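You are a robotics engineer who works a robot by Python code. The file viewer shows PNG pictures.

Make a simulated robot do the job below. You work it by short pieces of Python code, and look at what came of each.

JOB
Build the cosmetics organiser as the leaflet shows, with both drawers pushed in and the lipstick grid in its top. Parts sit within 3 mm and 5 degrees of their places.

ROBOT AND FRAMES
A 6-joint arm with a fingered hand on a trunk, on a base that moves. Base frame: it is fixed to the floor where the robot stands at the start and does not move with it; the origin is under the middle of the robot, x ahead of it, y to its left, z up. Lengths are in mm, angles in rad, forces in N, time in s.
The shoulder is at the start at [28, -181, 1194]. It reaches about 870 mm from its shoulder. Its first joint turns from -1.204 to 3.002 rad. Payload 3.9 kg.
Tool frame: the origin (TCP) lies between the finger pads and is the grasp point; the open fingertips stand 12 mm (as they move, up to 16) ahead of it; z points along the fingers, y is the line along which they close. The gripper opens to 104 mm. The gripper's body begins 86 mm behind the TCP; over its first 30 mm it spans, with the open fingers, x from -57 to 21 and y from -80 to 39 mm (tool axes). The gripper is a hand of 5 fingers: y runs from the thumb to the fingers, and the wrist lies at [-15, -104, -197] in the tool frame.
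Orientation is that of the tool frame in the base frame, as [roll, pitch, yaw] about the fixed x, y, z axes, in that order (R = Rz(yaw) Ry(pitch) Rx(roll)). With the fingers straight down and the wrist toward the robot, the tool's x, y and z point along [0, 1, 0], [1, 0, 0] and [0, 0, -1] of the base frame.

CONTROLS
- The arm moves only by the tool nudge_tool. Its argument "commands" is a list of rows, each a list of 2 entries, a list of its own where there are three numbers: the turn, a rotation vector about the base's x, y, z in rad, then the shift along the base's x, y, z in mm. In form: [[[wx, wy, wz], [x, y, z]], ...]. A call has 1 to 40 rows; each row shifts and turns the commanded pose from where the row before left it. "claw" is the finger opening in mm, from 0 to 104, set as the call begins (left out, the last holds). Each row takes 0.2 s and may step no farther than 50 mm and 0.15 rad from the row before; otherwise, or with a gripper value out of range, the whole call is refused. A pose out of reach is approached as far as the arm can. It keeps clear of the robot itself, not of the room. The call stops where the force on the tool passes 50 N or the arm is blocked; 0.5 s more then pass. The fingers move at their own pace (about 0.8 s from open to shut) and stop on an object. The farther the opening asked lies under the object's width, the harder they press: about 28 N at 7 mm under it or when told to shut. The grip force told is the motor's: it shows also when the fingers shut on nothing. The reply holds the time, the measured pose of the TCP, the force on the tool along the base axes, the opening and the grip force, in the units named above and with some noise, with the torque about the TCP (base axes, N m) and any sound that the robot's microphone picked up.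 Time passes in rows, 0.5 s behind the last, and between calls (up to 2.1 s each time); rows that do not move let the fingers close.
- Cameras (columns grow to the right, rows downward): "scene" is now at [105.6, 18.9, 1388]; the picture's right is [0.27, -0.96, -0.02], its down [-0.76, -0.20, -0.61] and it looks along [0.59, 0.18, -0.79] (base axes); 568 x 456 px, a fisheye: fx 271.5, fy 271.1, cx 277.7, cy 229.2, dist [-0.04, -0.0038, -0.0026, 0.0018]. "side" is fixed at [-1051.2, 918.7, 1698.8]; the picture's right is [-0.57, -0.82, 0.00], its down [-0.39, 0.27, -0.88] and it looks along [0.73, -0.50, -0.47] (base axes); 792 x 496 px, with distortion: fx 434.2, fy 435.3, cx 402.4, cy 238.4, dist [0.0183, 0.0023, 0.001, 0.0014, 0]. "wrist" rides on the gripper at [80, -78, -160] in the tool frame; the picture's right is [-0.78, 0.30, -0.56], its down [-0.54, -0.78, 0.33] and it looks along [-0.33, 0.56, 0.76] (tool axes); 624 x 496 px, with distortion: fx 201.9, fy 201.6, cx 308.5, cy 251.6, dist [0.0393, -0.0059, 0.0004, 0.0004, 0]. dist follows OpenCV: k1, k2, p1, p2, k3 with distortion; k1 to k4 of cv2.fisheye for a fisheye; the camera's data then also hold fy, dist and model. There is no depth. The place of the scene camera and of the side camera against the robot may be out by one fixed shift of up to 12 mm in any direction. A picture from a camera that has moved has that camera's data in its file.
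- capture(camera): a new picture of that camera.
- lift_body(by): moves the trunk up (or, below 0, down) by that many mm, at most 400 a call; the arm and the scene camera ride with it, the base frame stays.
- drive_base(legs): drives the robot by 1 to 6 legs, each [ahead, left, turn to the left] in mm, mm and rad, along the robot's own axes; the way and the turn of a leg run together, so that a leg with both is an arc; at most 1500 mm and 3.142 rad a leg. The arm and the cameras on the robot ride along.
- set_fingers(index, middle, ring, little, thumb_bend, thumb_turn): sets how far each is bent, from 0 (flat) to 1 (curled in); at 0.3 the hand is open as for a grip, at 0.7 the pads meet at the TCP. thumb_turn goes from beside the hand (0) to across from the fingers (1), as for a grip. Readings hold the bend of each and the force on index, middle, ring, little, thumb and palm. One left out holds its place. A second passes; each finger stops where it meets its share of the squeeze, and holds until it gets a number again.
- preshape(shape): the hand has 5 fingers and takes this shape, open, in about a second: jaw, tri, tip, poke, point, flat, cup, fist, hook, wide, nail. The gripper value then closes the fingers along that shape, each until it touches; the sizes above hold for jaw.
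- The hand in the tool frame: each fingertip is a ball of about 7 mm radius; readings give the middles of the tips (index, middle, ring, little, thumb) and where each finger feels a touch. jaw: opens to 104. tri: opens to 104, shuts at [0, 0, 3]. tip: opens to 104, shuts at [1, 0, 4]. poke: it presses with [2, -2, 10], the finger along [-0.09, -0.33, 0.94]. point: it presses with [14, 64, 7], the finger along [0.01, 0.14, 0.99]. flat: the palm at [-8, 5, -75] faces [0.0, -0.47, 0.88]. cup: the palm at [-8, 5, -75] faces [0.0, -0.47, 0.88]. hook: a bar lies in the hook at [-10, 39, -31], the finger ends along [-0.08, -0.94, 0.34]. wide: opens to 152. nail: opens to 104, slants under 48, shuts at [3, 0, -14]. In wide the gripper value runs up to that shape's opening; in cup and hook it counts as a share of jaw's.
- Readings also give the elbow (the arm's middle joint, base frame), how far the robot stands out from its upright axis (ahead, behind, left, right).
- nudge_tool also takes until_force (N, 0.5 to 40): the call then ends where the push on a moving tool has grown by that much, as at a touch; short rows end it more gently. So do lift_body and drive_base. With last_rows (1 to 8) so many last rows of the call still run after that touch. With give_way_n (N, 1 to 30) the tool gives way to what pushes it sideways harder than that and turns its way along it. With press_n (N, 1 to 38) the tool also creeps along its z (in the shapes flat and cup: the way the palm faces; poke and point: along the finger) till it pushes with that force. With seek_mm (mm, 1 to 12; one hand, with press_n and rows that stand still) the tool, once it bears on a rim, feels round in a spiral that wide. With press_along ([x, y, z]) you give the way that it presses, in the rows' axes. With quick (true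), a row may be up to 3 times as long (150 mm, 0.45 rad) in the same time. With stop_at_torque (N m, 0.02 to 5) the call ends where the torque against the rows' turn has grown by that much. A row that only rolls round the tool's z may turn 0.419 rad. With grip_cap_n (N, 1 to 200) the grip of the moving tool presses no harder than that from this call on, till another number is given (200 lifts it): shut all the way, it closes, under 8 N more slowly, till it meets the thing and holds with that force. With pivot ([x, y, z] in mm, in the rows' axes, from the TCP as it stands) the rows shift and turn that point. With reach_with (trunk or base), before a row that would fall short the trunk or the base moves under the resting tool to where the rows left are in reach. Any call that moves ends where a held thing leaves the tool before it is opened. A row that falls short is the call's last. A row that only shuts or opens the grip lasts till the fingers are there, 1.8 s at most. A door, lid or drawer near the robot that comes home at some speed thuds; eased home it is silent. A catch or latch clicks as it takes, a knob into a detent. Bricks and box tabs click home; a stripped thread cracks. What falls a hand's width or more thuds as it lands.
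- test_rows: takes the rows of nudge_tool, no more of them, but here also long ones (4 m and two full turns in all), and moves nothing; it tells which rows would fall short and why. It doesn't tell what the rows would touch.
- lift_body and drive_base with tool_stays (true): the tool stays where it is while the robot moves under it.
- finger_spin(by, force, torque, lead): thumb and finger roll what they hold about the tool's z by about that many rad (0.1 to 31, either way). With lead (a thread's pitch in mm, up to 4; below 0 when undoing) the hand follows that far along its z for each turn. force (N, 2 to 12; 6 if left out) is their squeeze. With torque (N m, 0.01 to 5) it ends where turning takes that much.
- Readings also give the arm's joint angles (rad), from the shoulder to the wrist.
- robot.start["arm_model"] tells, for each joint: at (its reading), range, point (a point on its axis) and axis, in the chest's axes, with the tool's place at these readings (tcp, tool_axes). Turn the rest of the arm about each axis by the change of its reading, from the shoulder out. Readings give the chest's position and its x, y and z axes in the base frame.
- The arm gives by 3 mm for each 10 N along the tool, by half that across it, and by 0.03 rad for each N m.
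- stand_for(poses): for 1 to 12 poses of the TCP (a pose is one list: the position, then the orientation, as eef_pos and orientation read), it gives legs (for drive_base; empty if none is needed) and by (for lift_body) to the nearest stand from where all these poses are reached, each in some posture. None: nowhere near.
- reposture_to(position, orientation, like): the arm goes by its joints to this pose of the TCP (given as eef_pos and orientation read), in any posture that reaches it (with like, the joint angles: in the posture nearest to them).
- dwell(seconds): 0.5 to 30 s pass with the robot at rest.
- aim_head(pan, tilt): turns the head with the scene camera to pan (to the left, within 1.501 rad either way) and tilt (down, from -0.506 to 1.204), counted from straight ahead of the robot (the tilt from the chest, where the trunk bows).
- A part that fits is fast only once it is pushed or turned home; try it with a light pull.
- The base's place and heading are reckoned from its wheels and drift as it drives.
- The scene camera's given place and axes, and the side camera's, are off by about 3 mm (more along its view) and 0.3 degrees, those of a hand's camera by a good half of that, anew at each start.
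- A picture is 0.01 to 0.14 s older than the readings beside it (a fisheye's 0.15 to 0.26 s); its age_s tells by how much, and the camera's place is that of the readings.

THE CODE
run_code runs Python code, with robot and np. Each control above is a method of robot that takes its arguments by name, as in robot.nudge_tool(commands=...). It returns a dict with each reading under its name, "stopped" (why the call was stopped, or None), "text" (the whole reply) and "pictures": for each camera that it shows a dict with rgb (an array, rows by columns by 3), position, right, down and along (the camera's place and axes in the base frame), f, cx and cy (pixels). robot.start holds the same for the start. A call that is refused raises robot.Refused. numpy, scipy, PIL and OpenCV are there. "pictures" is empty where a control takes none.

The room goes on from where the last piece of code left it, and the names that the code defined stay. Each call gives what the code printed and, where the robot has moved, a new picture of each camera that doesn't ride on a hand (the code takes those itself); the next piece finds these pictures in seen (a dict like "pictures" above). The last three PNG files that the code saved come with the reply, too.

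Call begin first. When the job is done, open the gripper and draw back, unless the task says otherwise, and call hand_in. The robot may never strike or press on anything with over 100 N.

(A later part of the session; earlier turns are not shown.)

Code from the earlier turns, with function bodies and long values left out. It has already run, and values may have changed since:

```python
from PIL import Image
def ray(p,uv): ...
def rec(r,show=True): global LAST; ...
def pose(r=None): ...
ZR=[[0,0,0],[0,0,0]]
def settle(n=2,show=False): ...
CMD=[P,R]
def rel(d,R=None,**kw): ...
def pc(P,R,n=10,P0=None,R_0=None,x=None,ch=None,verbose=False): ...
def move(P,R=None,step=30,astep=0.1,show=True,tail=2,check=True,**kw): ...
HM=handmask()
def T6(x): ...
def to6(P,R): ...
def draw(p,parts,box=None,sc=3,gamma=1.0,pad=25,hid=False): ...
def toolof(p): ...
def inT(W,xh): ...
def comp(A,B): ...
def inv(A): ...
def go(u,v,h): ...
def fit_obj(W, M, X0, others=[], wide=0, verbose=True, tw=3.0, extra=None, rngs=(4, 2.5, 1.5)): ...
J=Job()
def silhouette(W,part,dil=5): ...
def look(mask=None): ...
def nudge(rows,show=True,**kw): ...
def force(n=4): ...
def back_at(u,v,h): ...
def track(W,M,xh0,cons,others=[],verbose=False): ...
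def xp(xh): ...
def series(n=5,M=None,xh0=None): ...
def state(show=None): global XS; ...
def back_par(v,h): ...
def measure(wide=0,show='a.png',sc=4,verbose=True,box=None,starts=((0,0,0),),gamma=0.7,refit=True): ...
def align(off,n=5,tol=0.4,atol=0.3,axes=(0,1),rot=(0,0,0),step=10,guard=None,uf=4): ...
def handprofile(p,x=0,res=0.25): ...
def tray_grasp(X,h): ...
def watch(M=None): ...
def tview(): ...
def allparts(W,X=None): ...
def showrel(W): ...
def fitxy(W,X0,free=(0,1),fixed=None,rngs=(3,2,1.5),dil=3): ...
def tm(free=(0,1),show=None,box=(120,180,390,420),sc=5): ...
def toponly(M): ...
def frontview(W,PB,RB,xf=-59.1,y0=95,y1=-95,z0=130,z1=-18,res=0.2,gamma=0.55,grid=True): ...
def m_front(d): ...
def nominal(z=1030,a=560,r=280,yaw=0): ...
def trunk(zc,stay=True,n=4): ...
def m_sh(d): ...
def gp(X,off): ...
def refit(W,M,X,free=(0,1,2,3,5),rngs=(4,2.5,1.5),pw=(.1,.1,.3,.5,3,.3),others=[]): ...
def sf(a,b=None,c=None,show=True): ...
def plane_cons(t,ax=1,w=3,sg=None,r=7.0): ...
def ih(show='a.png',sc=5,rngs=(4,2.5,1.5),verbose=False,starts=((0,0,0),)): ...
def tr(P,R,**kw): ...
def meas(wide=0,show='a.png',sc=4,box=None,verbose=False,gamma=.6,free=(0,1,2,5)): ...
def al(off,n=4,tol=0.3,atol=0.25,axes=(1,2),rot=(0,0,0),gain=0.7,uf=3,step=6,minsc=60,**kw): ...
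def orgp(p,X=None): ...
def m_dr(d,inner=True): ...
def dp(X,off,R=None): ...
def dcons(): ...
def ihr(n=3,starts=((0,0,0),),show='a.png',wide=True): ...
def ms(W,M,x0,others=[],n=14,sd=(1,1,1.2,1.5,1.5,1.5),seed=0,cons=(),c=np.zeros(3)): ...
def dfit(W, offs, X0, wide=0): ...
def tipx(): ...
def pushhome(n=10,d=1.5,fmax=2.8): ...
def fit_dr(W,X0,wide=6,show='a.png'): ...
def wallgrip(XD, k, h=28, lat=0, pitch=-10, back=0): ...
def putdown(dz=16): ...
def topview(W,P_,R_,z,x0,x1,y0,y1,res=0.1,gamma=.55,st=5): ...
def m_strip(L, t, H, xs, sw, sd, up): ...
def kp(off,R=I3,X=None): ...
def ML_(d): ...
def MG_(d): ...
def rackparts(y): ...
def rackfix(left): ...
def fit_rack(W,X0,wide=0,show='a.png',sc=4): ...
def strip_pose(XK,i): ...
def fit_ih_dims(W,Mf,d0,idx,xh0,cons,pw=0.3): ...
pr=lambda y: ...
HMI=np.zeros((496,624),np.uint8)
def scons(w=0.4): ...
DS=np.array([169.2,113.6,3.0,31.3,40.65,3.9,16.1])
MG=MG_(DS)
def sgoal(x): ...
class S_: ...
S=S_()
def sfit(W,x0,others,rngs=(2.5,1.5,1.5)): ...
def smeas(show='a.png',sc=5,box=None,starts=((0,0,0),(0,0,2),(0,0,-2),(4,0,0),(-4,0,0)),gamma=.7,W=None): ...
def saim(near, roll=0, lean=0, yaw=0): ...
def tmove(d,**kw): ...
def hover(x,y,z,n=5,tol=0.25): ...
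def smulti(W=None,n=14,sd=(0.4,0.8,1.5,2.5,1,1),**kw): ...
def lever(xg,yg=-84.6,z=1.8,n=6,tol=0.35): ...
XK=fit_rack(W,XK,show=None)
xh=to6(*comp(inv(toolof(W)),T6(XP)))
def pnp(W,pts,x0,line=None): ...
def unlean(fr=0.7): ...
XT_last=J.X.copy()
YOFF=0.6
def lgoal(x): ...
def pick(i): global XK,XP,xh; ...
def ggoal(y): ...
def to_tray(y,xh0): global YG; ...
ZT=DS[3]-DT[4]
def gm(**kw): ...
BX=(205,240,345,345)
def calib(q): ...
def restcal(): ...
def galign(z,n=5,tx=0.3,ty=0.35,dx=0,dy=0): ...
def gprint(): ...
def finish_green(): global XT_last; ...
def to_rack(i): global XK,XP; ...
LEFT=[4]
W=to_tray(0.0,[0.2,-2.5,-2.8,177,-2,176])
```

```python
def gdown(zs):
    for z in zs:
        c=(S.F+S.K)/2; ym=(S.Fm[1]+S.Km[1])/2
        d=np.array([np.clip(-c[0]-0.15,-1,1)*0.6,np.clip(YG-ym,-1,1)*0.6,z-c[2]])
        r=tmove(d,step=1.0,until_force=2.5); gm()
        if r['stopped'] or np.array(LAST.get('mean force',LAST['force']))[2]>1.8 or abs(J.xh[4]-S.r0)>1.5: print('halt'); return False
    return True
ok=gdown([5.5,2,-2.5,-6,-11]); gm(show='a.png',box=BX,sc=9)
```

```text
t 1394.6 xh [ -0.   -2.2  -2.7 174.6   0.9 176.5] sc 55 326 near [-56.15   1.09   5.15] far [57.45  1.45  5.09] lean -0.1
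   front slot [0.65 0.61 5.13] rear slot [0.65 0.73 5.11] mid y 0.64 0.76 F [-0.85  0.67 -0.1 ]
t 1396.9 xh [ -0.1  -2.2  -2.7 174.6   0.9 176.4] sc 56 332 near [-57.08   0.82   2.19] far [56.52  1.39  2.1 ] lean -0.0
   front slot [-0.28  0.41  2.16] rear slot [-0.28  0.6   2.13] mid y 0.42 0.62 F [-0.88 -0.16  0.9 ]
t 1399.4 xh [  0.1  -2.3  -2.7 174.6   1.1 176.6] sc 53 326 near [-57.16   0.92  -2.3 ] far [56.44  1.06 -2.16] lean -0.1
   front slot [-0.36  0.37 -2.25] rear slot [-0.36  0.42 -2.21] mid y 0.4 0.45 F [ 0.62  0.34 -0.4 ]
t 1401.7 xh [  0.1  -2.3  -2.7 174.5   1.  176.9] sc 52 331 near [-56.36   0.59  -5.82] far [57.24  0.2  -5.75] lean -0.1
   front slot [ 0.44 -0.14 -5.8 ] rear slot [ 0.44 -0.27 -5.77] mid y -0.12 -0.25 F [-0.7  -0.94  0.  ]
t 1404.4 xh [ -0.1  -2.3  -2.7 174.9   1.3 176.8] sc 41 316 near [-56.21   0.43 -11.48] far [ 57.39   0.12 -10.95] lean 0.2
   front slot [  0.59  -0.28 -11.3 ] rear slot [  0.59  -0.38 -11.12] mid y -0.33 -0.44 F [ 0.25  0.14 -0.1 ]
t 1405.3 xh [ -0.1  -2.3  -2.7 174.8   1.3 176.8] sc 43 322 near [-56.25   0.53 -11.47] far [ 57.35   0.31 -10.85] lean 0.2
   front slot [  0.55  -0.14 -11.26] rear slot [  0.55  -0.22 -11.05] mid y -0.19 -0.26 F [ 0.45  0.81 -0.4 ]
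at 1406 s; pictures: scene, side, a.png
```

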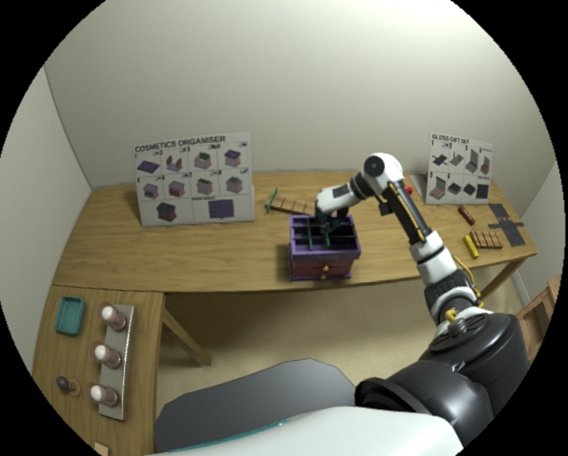

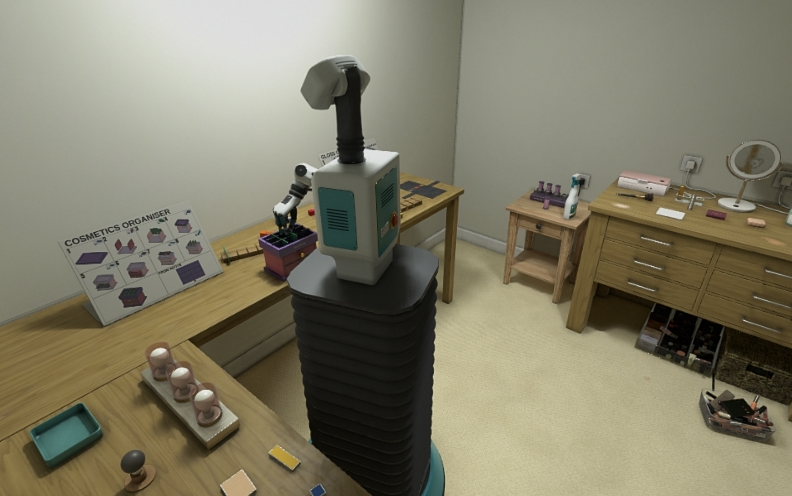

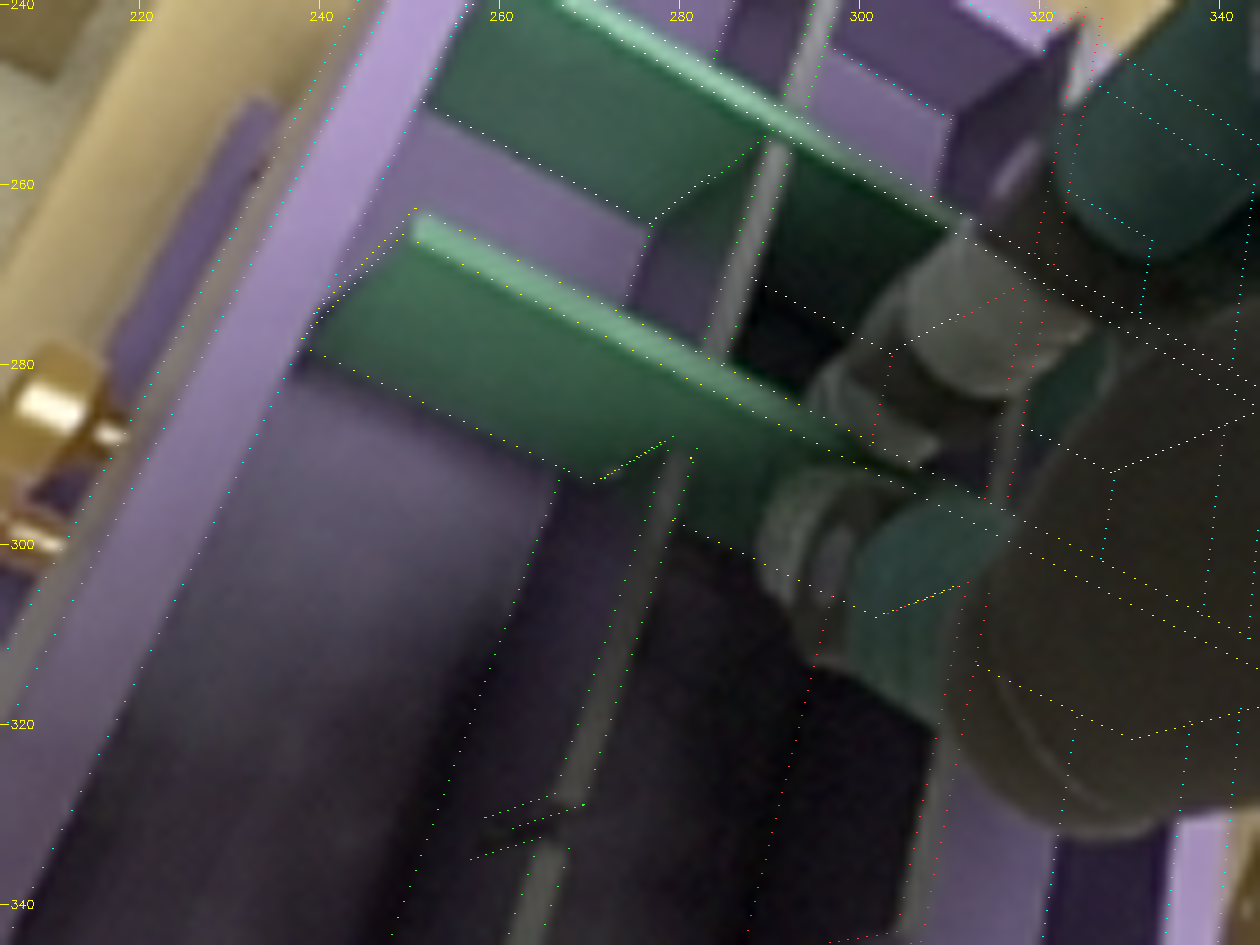

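```python
ok=gdown([-17,-23.5]); print(ok)
if ok or S.F[2]<-22: finish_green()
```

```text
t 1408.0 xh [  0.1  -2.3  -2.7 174.4   1.1 176.9] sc 43 317 near [-57.43   0.71 -17.28] far [ 56.17   0.4  -17.18] lean -0.2
   front slot [ -0.63   0.01 -17.24] rear slot [ -0.63  -0.1  -17.21] mid y 0.07 -0.03 F [-0.29 -0.64  0.3 ]
t 1410.9 xh [  0.1  -2.2  -2.7 174.8   1.3 176.5] sc 38 299 near [-57.4    0.59 -23.71] far [ 56.2    1.02 -23.13] lean 0.2
   front slot [ -0.6    0.13 -23.52] rear slot [ -0.6    0.28 -23.32] mid y 0.08 0.22 F [0.95 0.03 1.9 ]
True
[ 1.08 -0.94  1.5 ]
[-0.37 -0.2  -0.8 ]
None
[523.68 347.05 920.91  -0.08   0.06   3.75]
at 1420 s; pictures: scene, side, a.png
```

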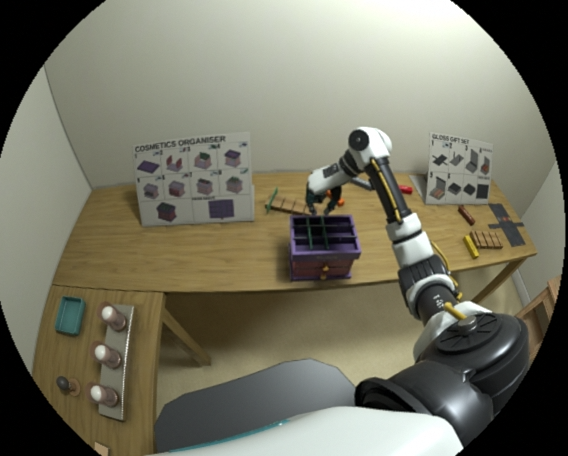

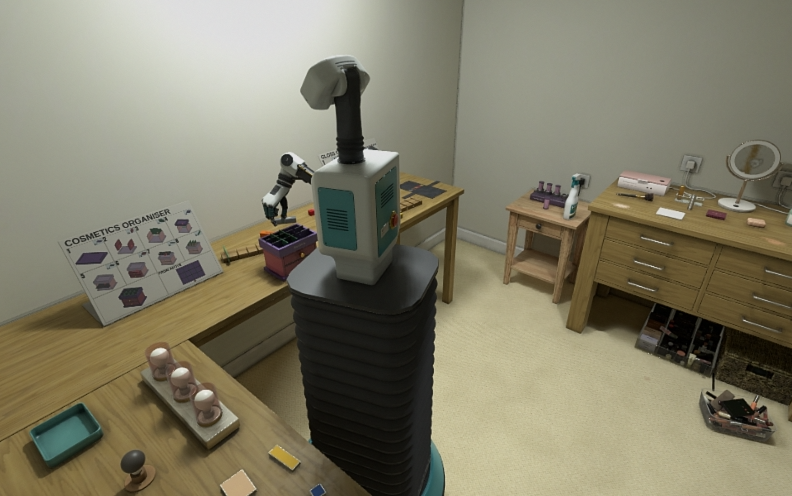

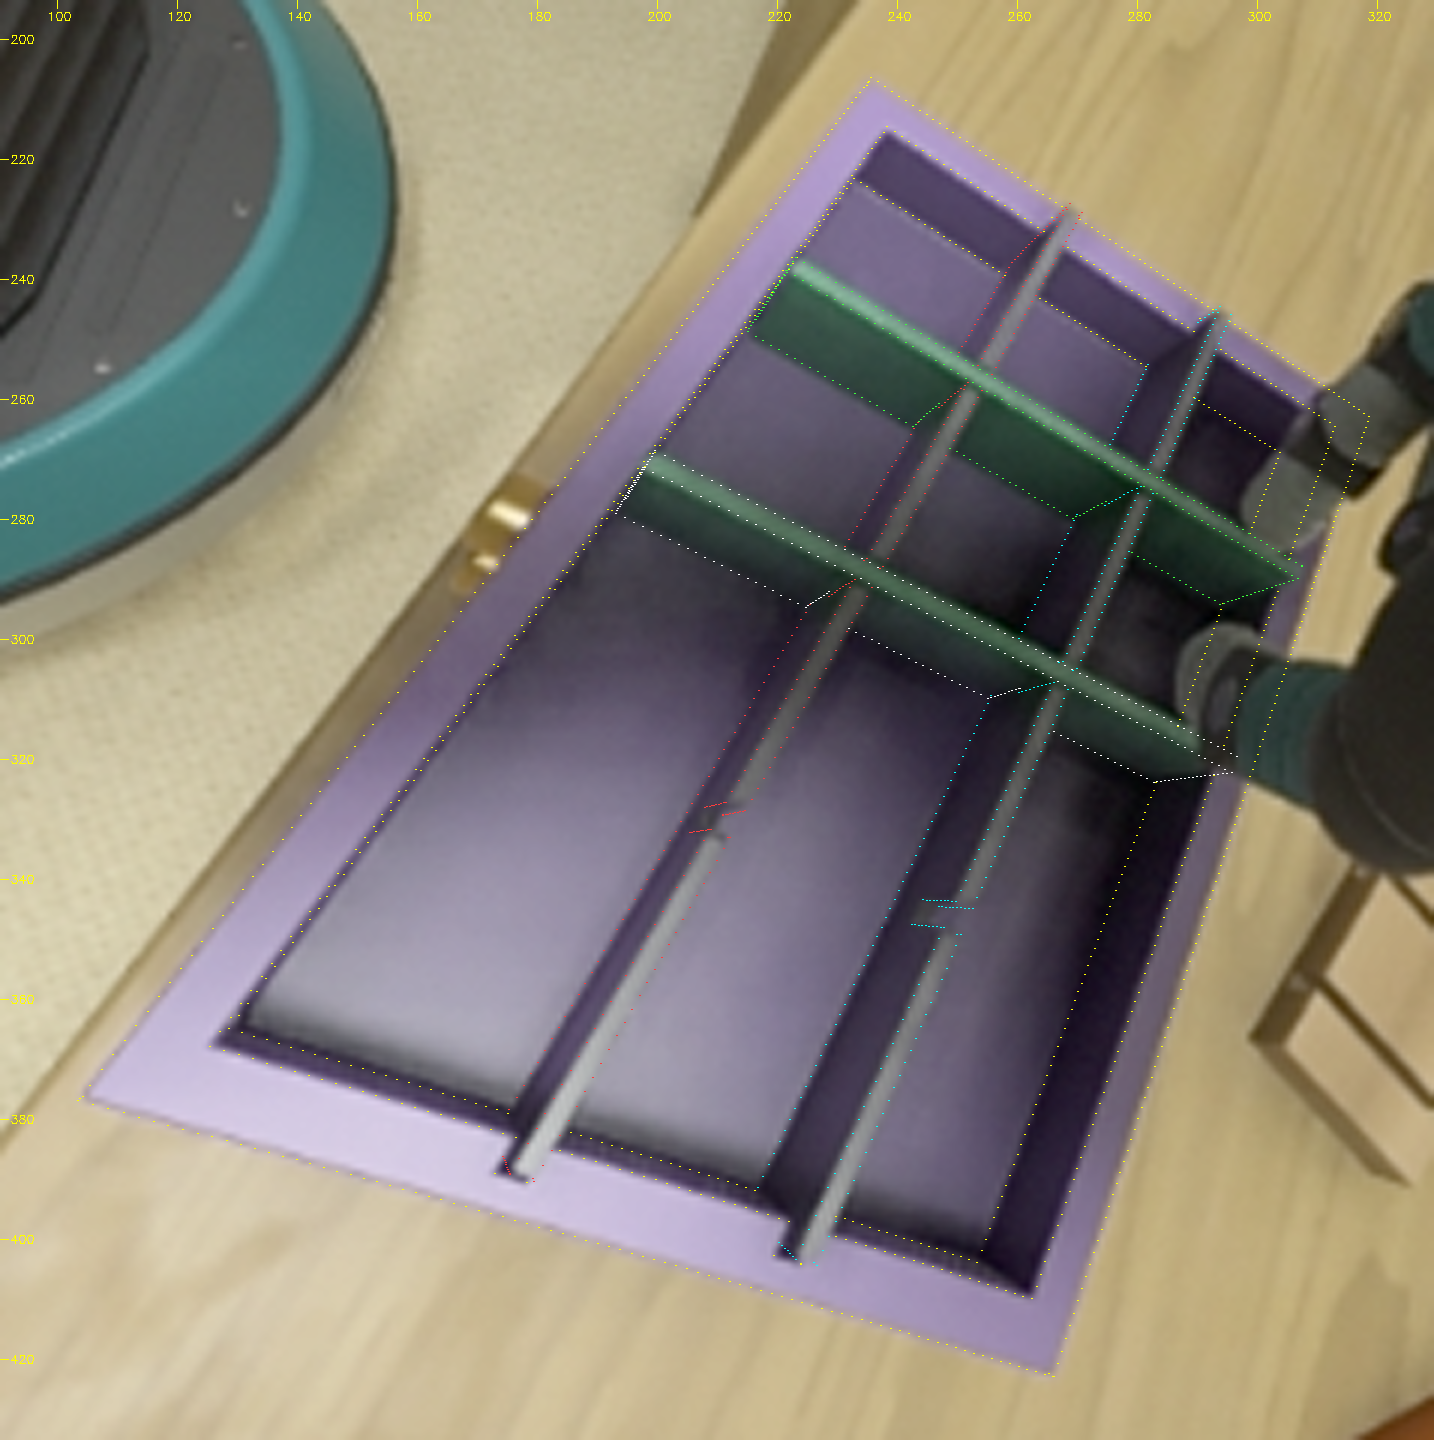

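```python
XK[2]=780.5
P=CMD[0].copy(); P[2]=1010; move(P,show=False,step=15)
move(*nominal(1010,a=580,r=230,yaw=40),show=False); go(105,375,38)
XP=strip_pose(XK,3)
P,R=gp(XP,(0,0,190)); move(P,R,show=False)
P,R=gp(XP,(0,0,70)); move(P,R,show=False,until_force=6,step=15,claw=18)
settle(2); W=look(HM|HMI); XK=fit_rack(W,XK,wide=20,show=None); J.W=W
Image.fromarray(draw(W,[(*m,*comp(T6(XK),o)) for m,o in rackfix(LEFT)],box=(150,20,450,330),sc=4,gamma=.8)).save('a.png')
print(strip_pose(XK,4))
```

```text
t 1425.7 P [ 703.8  553.1 1011.3] rpy [ 0.2  0.  78.2] F [0.3 0.1 0.7] M [-0.01 -0.03 -0.01] gap 15.1 gf 0.0 stop 
base [104.1 379.6  38. ]
rack [746.85 428.4  783.03   0.     0.   -14.88] score 165
[766.91 504.61 820.39   0.     0.   -14.88]
at 1434 s; pictures: scene, side, a.png
```

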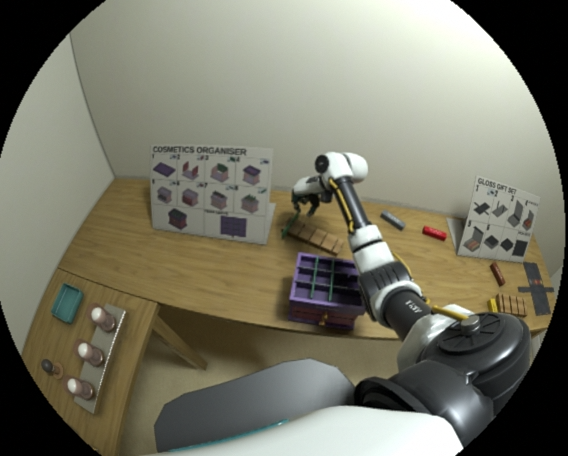

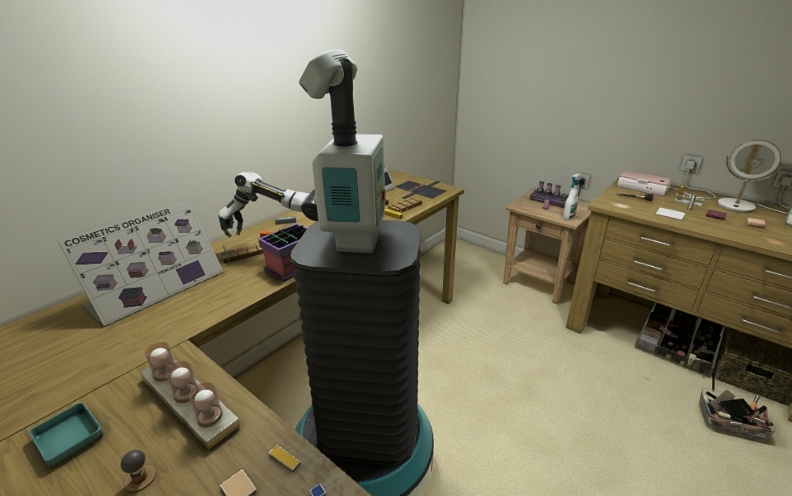

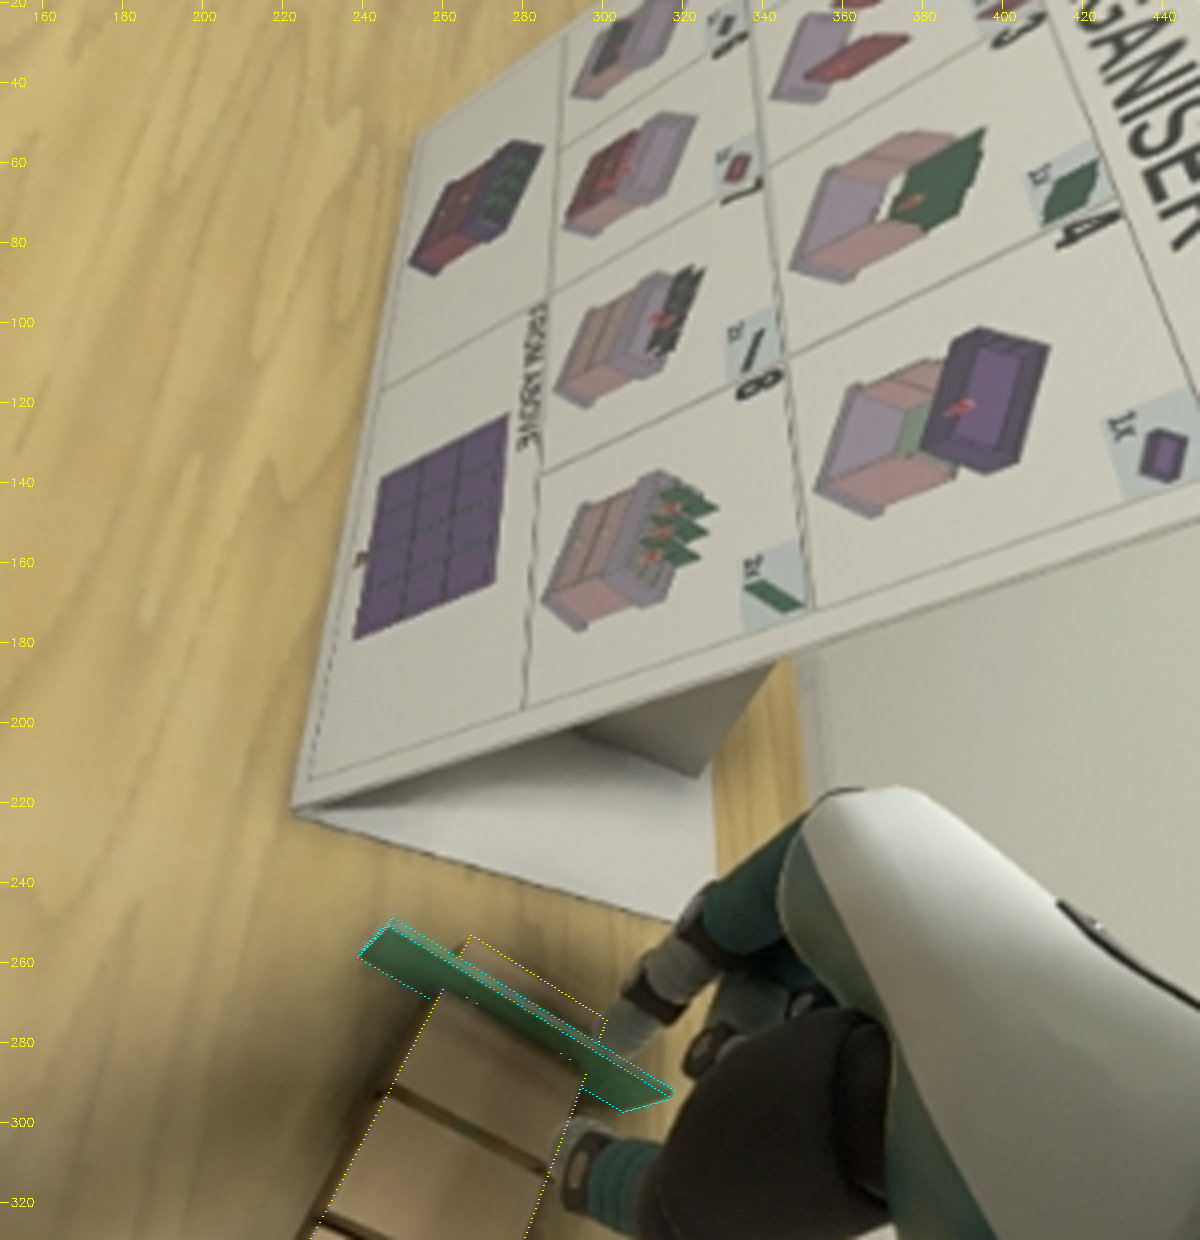

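```python
for uv in [(222.5,222),(315,249)]:
    d=ray(W,uv)[0]; t=(782.5-W['position'][2])/d[2]; print((W['position']+t*d).round(1))
XP=strip_pose(XK,4); print(pc(*gp(XP,(0,0,70))), pc(*gp(XP,(0,0,-4))))
```

```text
[680.1 565.2 782.5]
[836.1 580.1 782.5]
{'err': 0.2, 'mar': 0.62, 'sv': 92.12, 'ez': 1045.74, 'x': array([ 0.67,  0.31,  1.18,  0.69, -1.37, -0.75]), 'elbow': array([ 459.,  296., 1059.])} {'err': 0.01, 'mar': 0.64, 'sv': 67.25, 'ez': 1044.88, 'x': array([ 0.68,  0.28,  0.92,  0.71, -1.18, -0.9 ]), 'elbow': array([ 457.,  307., 1060.])}
at 1434 s; pictures: none, as the robot has not moved
```

```python
XK[2]=781.0; XP=strip_pose(XK,4)
r=move(*gp(XP,(0,0,60)),show=False,until_force=3,step=8); print(r['stopped']); settle(2)
W=look(HM|HMI); XK=fit_rack(W,XK,show=None); XK[2]=np.clip(XK[2],779.5,781.5)
def pick(i):
    global XK,XP,xh
    XP=strip_pose(XK,i)
    r=move(*gp(XP,(0,0,16)),show=False,until_force=3,step=8,claw=18); assert not r['stopped']; settle(2)
    W=look(HM|HMI); XK=fit_rack(W,XK,show='b.png',sc=4); XP=strip_pose(XK,i); print(XP)
    assert abs(XP[2]-817.7)<3.5
    XP[2]=0.5*XP[2]+0.5*817.3
    r=move(*gp(XP,(0.,0.8,-4.0)),show=False,until_force=3,step=4); print(r['stopped'],pose()[0],force())
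    assert not r['stopped']
    W=look(HM|HMI); XK=fit_rack(W,XK,show=None); XP=strip_pose(XK,i); xh=to6(*comp(inv(toolof(W)),T6(XP))); print(xh)
    r=nudge([ZR]*8,claw=0,grip_cap_n=6); print(force(), np.array(LAST['fingertips']).round(1)[[0,4]])
    r=rel((0,0,10),step=2,show=False,until_force=3); print(r['stopped'],force())
    r=rel((0,0,30),step=5,show=False,until_force=3); print(r['stopped'],force())
    W=look(HMI); J.W=W; Image.fromarray(draw(W,[(*MG,*inT(W,xh))],box=(200,220,380,360),sc=7,gamma=.7)).save('a.png')
pick(4)
```

```text
None
rack [748.45 429.97 781.96   0.     0.   -14.64] score 137
rack [748.64 429.68 780.42   0.     0.   -14.7 ] score 104
[768.47 505.95 817.78   0.     0.   -14.7 ]
None [767.94 506.32 814.9 ] [-0.53 -0.37  1.6 ]
rack [748.62 429.7  781.34   0.     0.   -14.5 ] score 94
[   0.31   -0.79   -5.16 -179.88    0.13 -179.8 ]
t 1444.6 P [768.4 505.6 814. ] rpy [ 0.2 -0.1 75.6] F [-0.6  0.6  2.5] M [ 0.04 -0.   -0.01] gap 0.2 gf 5.7 stop 
[0.32 0.01 3.1 ] [[ 0.7  7.8  4. ]
 [ 0.1 -7.2  3.1]]
None [-0.01  0.32 -0.2 ]
None [ 0.49 -0.46  0.5 ]
at 1451 s; pictures: scene, side, b.png, a.png
```

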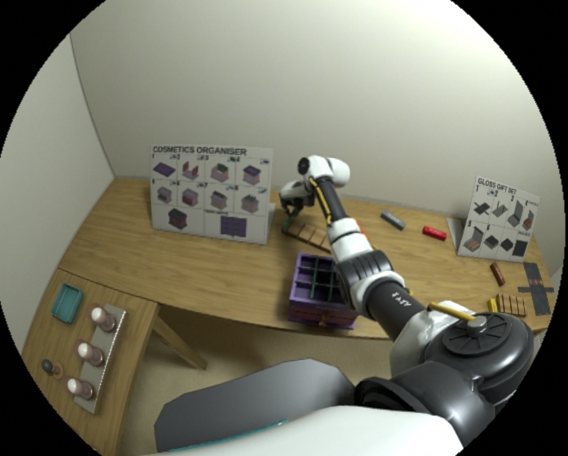

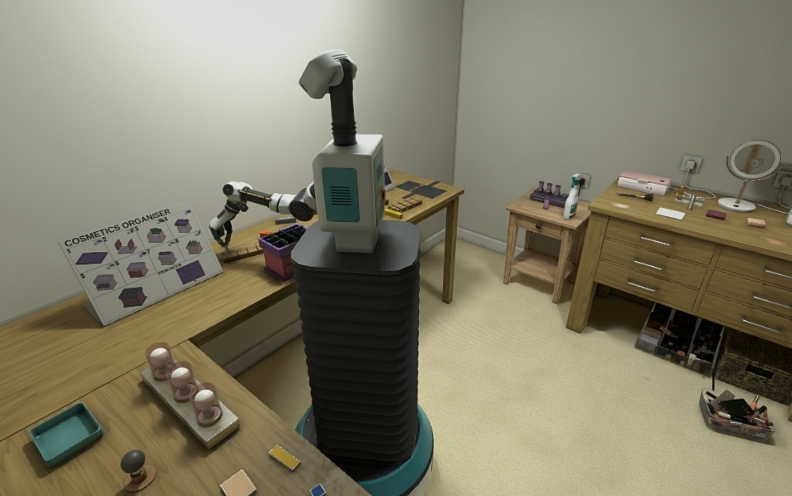

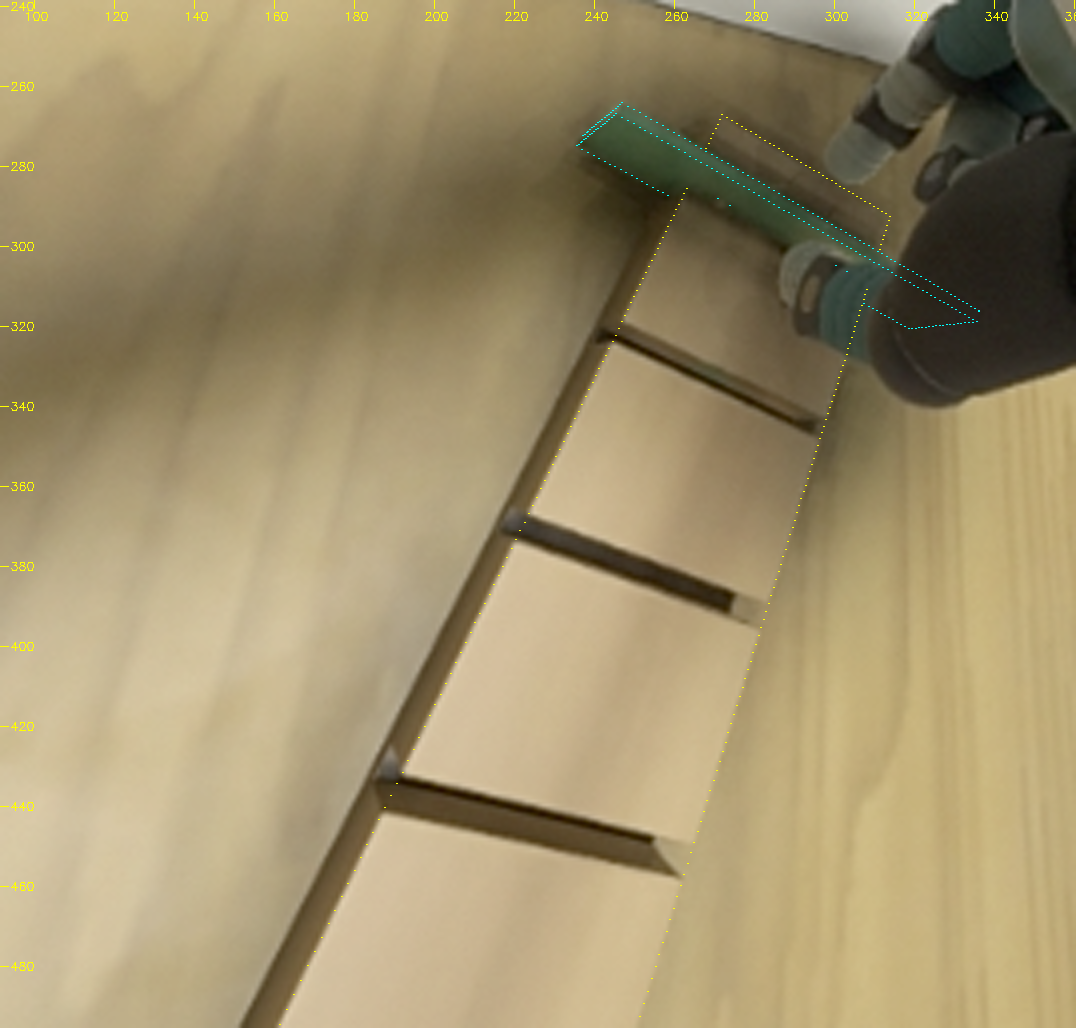

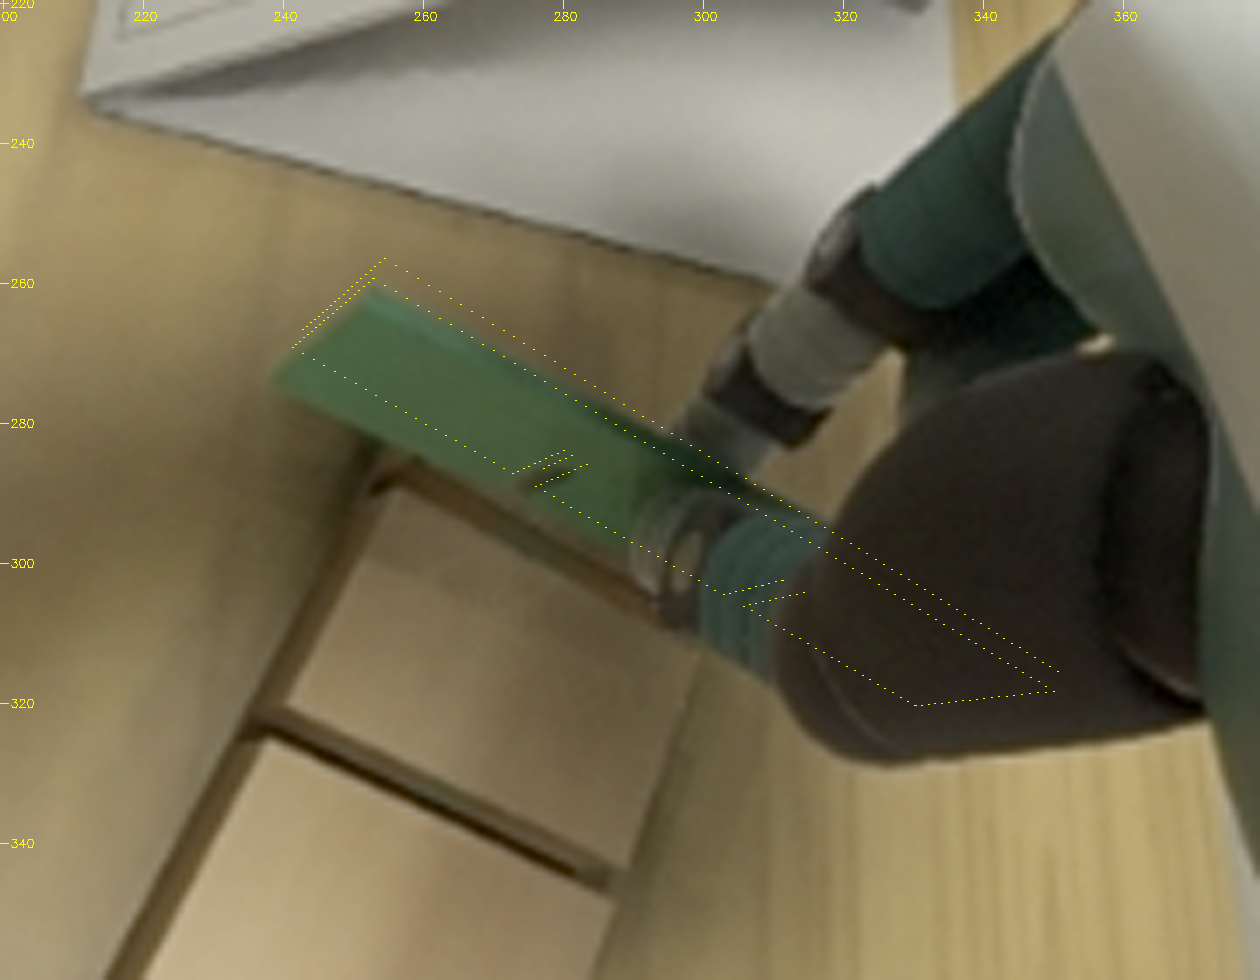

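```python
LEFT=[]
def to_tray(y,xh0):
    global YG
    P=CMD[0].copy(); P[2]=880; P[1]-=10; move(P,show=False,step=10,until_force=4)
    P=CMD[0].copy(); P[2]=1010; P[1]-=25; move(P,show=False,step=15)
    move(*nominal(1010,a=560,r=270,yaw=45),show=False,step=20,astep=0.06); go(-20,425,25)
    YG=y+YOFF; J.goal=ggoal(YG); J.X=XT_last.copy(); J.M=MG; S.L=DS[1]; J.xh=np.array(xh0,float); S.contact=[]; S.z0=xh0[2]; S.r0=0; S.wz=0.6; S.wr=0.15
    P,R=saim((-DS[1]/2,YG,45),roll=0); print(pc(P,R), P)
    move(P,R,show=False,step=15,astep=0.06); settle(2)
    W=look(J.mask); W2=dict(W); W2['mask']=J.mask|silhouette(W,(*J.M,*inT(W,J.xh)),21)
    J.X=fit_obj(W2,J.fixed,J.X,wide=20,tw=20,verbose=False); print(J.X); J.W=W
    return W
W=to_tray(-40.65,[0.2,-1.0,-3.4,177,-1,176]); S.r0=-1
smulti(W=W,sc=9,box=BX,sd=(0.4,0.8,0.8,4,1.5,4),n=16); gprint()
```

```text
t 1458.8 P [ 601.2  415.7 1009.2] rpy [ 0.1 -0.1 69.8] F [-0.1  0.5 -0.9] M [-0.04 -0.02 -0.01] gap 0.1 gf 5.5 stop 
base [-18.8 422.4  24.9]
{'err': 0.0, 'mar': 0.27, 'sv': 76.77, 'ez': 1054.66, 'x': array([ 0.31,  0.86,  1.84,  1.47, -1.55, -0.79]), 'elbow': array([ 260.,   76., 1093.])} [526.62 308.37 993.92]
[523.19 349.36 920.78  -0.01   0.01   3.95]
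t 1462.2 xh [ -0.5   0.2  -3.3 176.5  -3.  175.3] sc 57 358 near [-56.89 -41.95  47.07] far [ 56.63 -40.94  42.93] lean -0.3
[57, 57, 57, 57, 57, 57, 57, 57, 57, 56, 44, 43, 38, 27, 26, 26]
t 1462.2 xh [ -0.5   0.2  -3.2 176.5  -3.  175.3] sc 57 359 near [-56.85 -41.91  46.98] far [ 56.68 -40.97  42.95] lean -0.3
   front slot [-0.07 -1.55 45.65] rear slot [-0.1  -1.23 44.28] mid y -1.46 -1.14 F [ 0.1  -0.03 -0.6 ]
at 1463 s; pictures: scene, side, a.png
```

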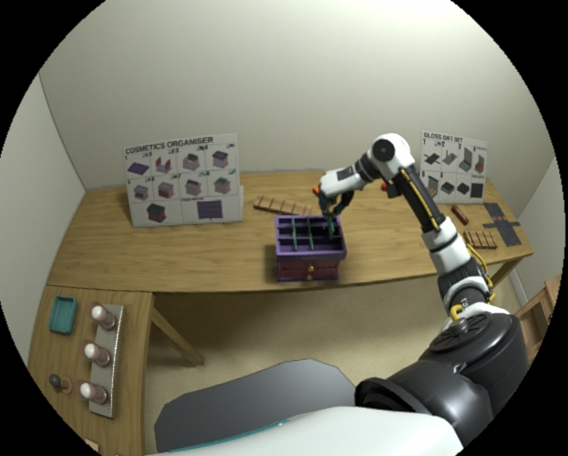

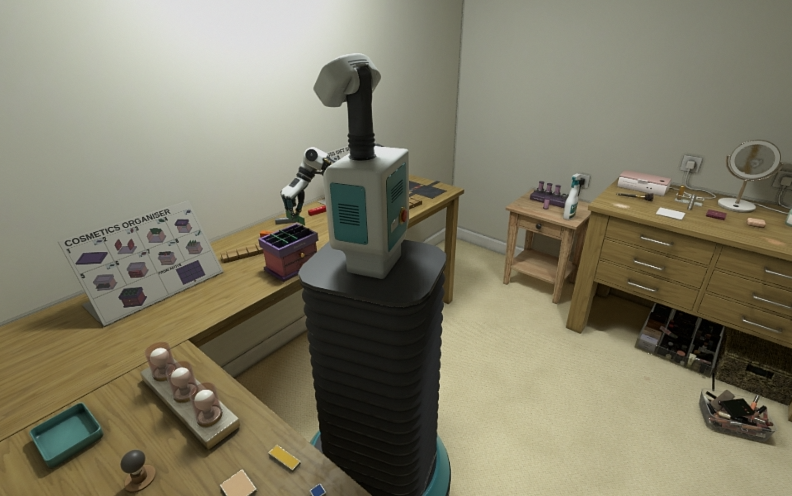

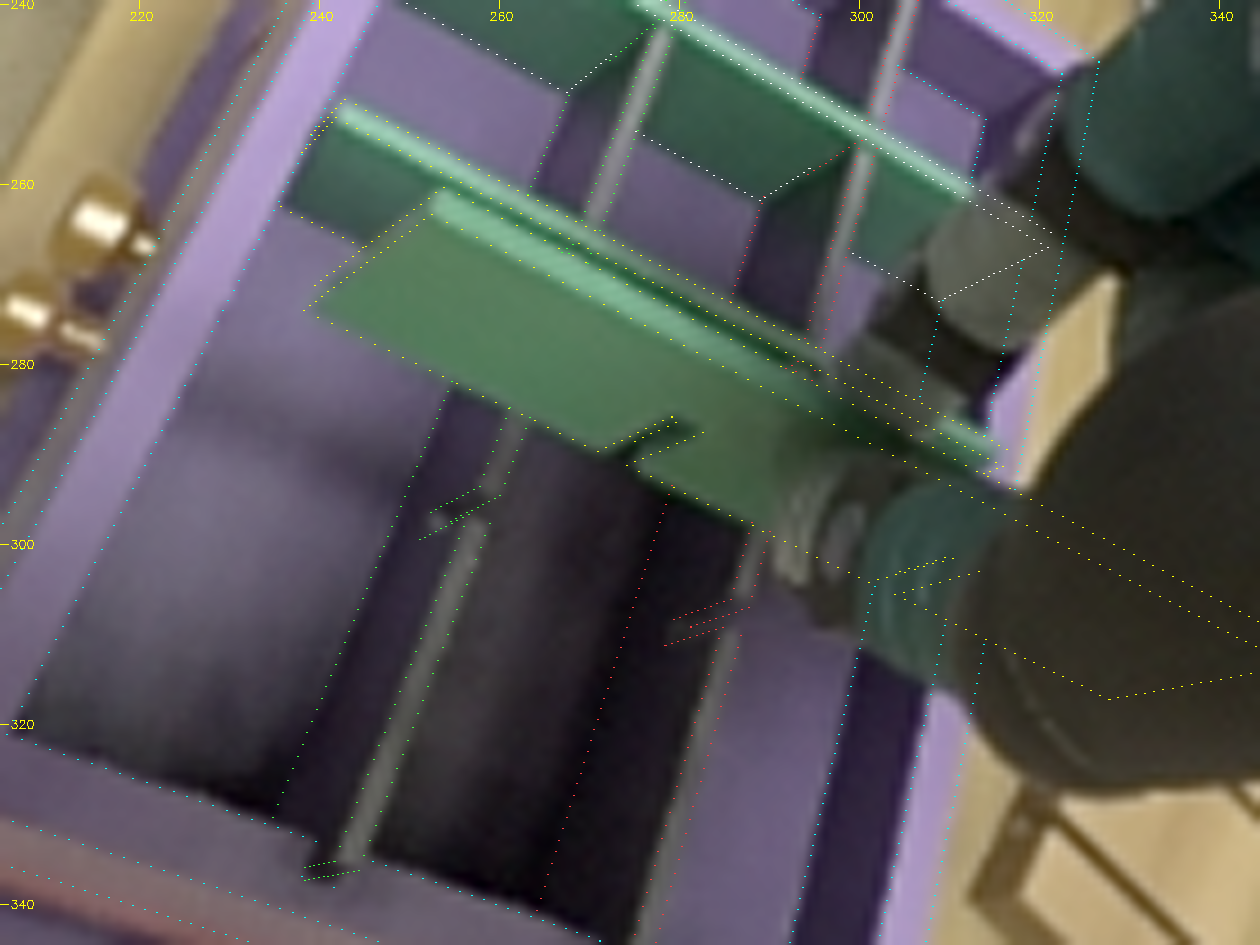

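```python
S.r0=-2.0
move(*saim((-DS[1]/2+3,YG-4,16),roll=0),show=False,step=8,astep=0.04,until_force=3); gm()
move(*saim((-DS[1]/2+3,YG-4,11),roll=0),show=False,step=3,astep=0.04,until_force=3); gm()
for i in range(4):
    tmove((0,0,-2.5 if i==0 else -1.0),step=1,until_force=2.5); gm()
    if np.array(LAST['mean force'])[2]>1.3: break
gm(show='a.png',box=BX,sc=9)
```

```text
t 1464.8 xh [ -0.2   0.5  -3.2 175.5  -1.8 177. ] sc 55 339 near [-53.09 -42.53  15.06] far [ 60.46 -45.17  17.18] lean -1.1
   front slot [ 3.69 -3.36 15.76] rear slot [ 3.68 -4.25 16.48] mid y -3.04 -3.93 F [-0.58  0.17  0.  ]
t 1466.7 xh [ -0.2   0.5  -3.2 175.6  -1.3 177.1] sc 57 342 near [-53.6  -43.03  10.53] far [ 59.98 -43.92  12.08] lean 0.2
   front slot [ 3.19 -3.27 11.04] rear slot [ 3.19 -3.57 11.56] mid y -3.32 -3.62 F [0.27 0.55 0.2 ]
t 1468.8 xh [  0.4   0.1  -3.5 175.9   0.5 177.7] sc 55 344 near [-53.43 -43.38   6.4 ] far [ 60.04 -45.67  11.27] lean 0.6
   front slot [ 3.33 -4.08  8.01] rear slot [ 3.28 -4.86  9.66] mid y -4.23 -5.01 F [ 0.7 -0.1 -0.1]
t 1470.5 xh [  0.4   0.1  -3.5 175.8  -0.1 177.7] sc 55 338 near [-53.61 -43.3    6.47] far [ 59.91 -45.49  10.16] lean 0.5
   front slot [ 3.17 -3.97  7.69] rear slot [ 3.14 -4.71  8.94] mid y -4.11 -4.85 F [ 0.64 -0.29  0.6 ]
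STOP stopped in row 3: the force on the tool changed by as much a
t 1472.8 xh [ -0.5   0.6  -3.1 175.   -2.  176.8] sc 56 337 near [-54.18 -43.86   7.73] far [ 59.42 -44.04   7.74] lean -0.4
   front slot [ 2.62 -3.87  7.73] rear slot [ 2.62 -3.93  7.73] mid y -3.76 -3.83 F [ 0.3 -0.4  2.8]
t 1473.6 xh [ -0.6   0.6  -3.1 175.   -2.4 176.7] sc 54 332 near [-54.3  -44.06   8.1 ] far [ 59.3  -43.87   7.43] lean -0.4
   front slot [ 2.5  -3.95  7.88] rear slot [ 2.5  -3.88  7.65] mid y -3.84 -3.78 F [0.07 0.6  2.3 ]
at 1475 s; pictures: scene, side, a.png
```

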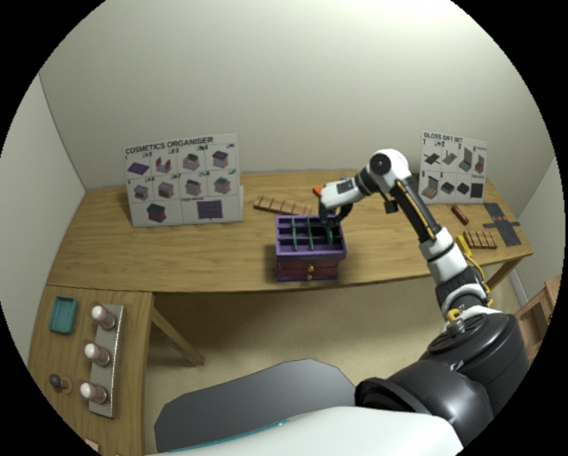

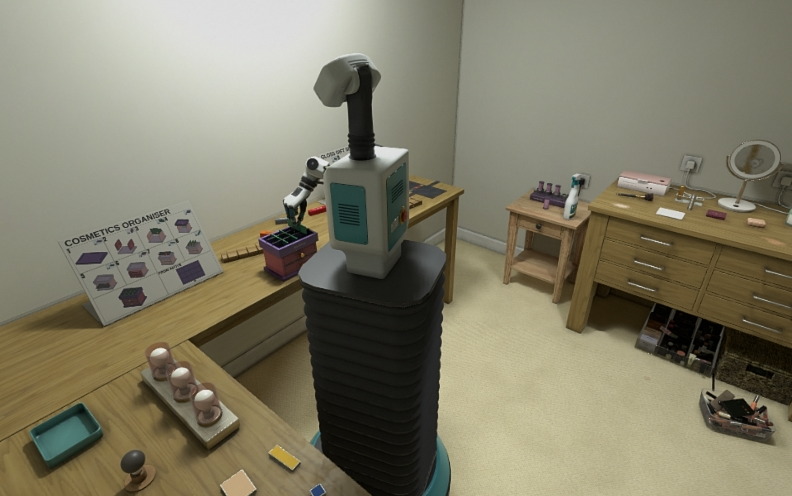

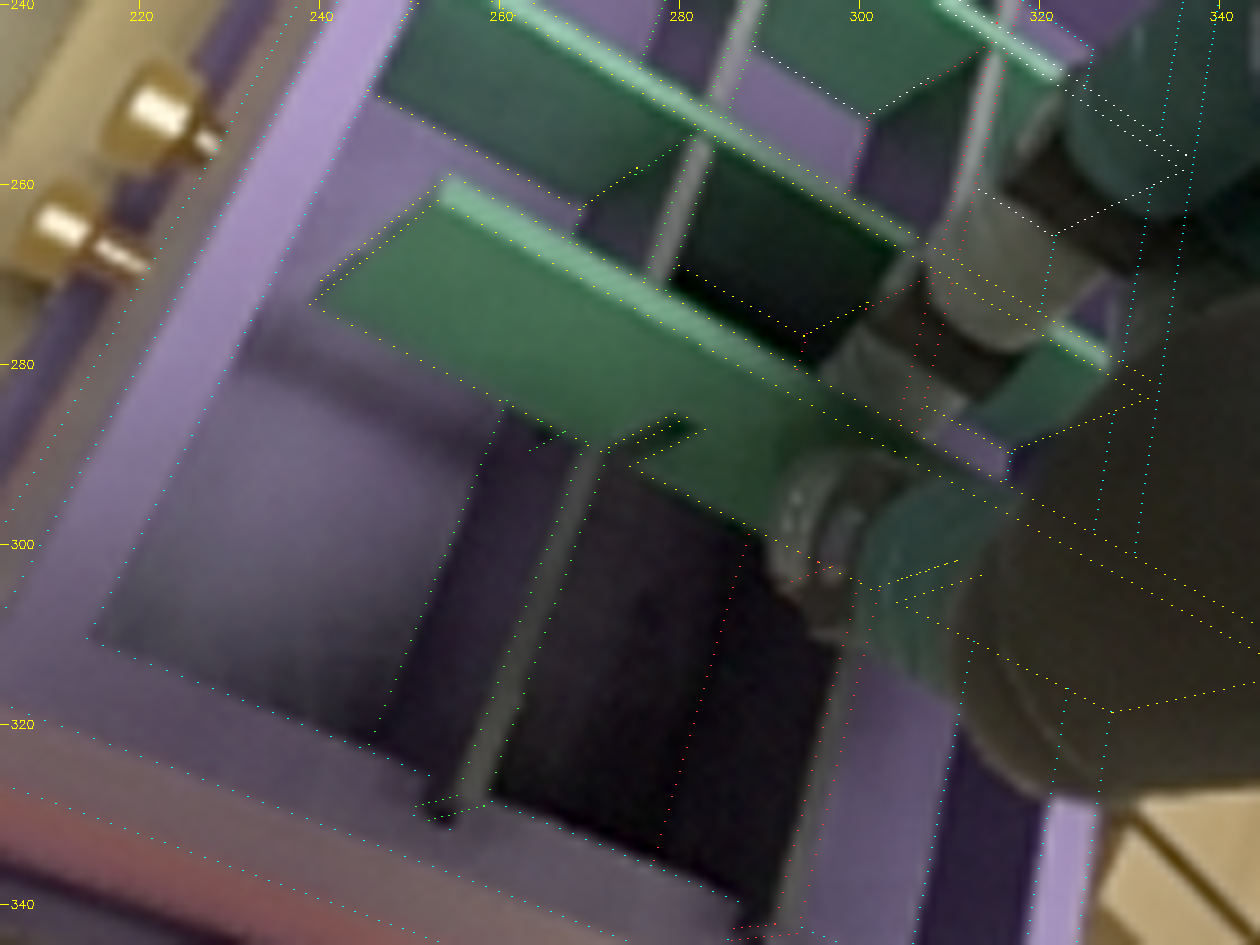

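```python
restcal()
tmove((0,0,3)); gm()
print(galign(ZT+1.6,n=4,tx=0.6,ty=0.6)); gm(show='a.png',box=BX,sc=9)
```

```text
t 1474.5 xh [ -0.4   0.5  -3.3 175.   -2.  176.8] sc 55 338 near [-54.31 -43.99   7.98] far [ 59.29 -44.13   8.01] lean -0.4
   front slot [ 2.49 -3.98  7.99] rear slot [ 2.49 -4.03  8.  ] mid y -3.88 -3.93 F [ 0.12 -0.66  2.  ]
t 1476.4 xh [ -0.3   0.2  -3.3 176.   -2.  176.4] sc 56 340 near [-53.91 -43.91  10.3 ] far [ 59.69 -43.35  10.56] lean 0.6
   front slot [ 2.89 -3.67 10.39] rear slot [ 2.89 -3.48 10.47] mid y -3.84 -3.65 F [-0.45  0.24  0.9 ]
t 1478.3 xh [ -0.2   0.1  -3.3 176.   -2.1 176.5] sc 54 339 near [-56.47 -41.22  10.05] far [ 57.13 -40.74   9.96] lean 0.6
   front slot [ 0.33 -1.01 10.02] rear slot [ 0.33 -0.85  9.99] mid y -1.18 -1.02 F [-0.18 -0.26 -0.5 ]
t 1480.0 xh [ -0.3   0.1  -3.3 176.   -2.1 176.4] sc 54 335 near [-56.33 -41.29  10.09] far [ 57.27 -40.74   9.99] lean 0.6
   front slot [ 0.47 -1.06 10.05] rear slot [ 0.47 -0.87 10.02] mid y -1.23 -1.05 F [-0.35 -0.83 -0.6 ]
t 1481.7 xh [ -0.2   0.1  -3.3 176.   -2.1 176.5] sc 53 342 near [-57.68 -39.92   8.75] far [ 55.91 -39.48   8.84] lean 0.6
   front slot [-0.88  0.27  8.78] rear slot [-0.88  0.42  8.81] mid y 0.11 0.26 F [-0.64  0.29 -0.4 ]
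t 1483.4 xh [ -0.2   0.1  -3.3 176.   -2.1 176.5] sc 53 340 near [-56.18 -39.93   9.43] far [ 57.41 -39.48   9.2 ] lean 0.5
   front slot [0.62 0.27 9.35] rear slot [0.62 0.42 9.28] mid y 0.12 0.27 F [ 0.11 -0.34 -0.1 ]
False
t 1484.3 xh [ -0.1   0.1  -3.4 175.9  -2.  176.6] sc 53 348 near [-56.43 -39.83   9.3 ] far [ 57.17 -39.55   9.26] lean 0.5
   front slot [0.37 0.31 9.29] rear slot [0.37 0.41 9.27] mid y 0.16 0.26 F [ 0.37  0.2  -0.4 ]
at 1485 s; pictures: scene, side, a.png
```

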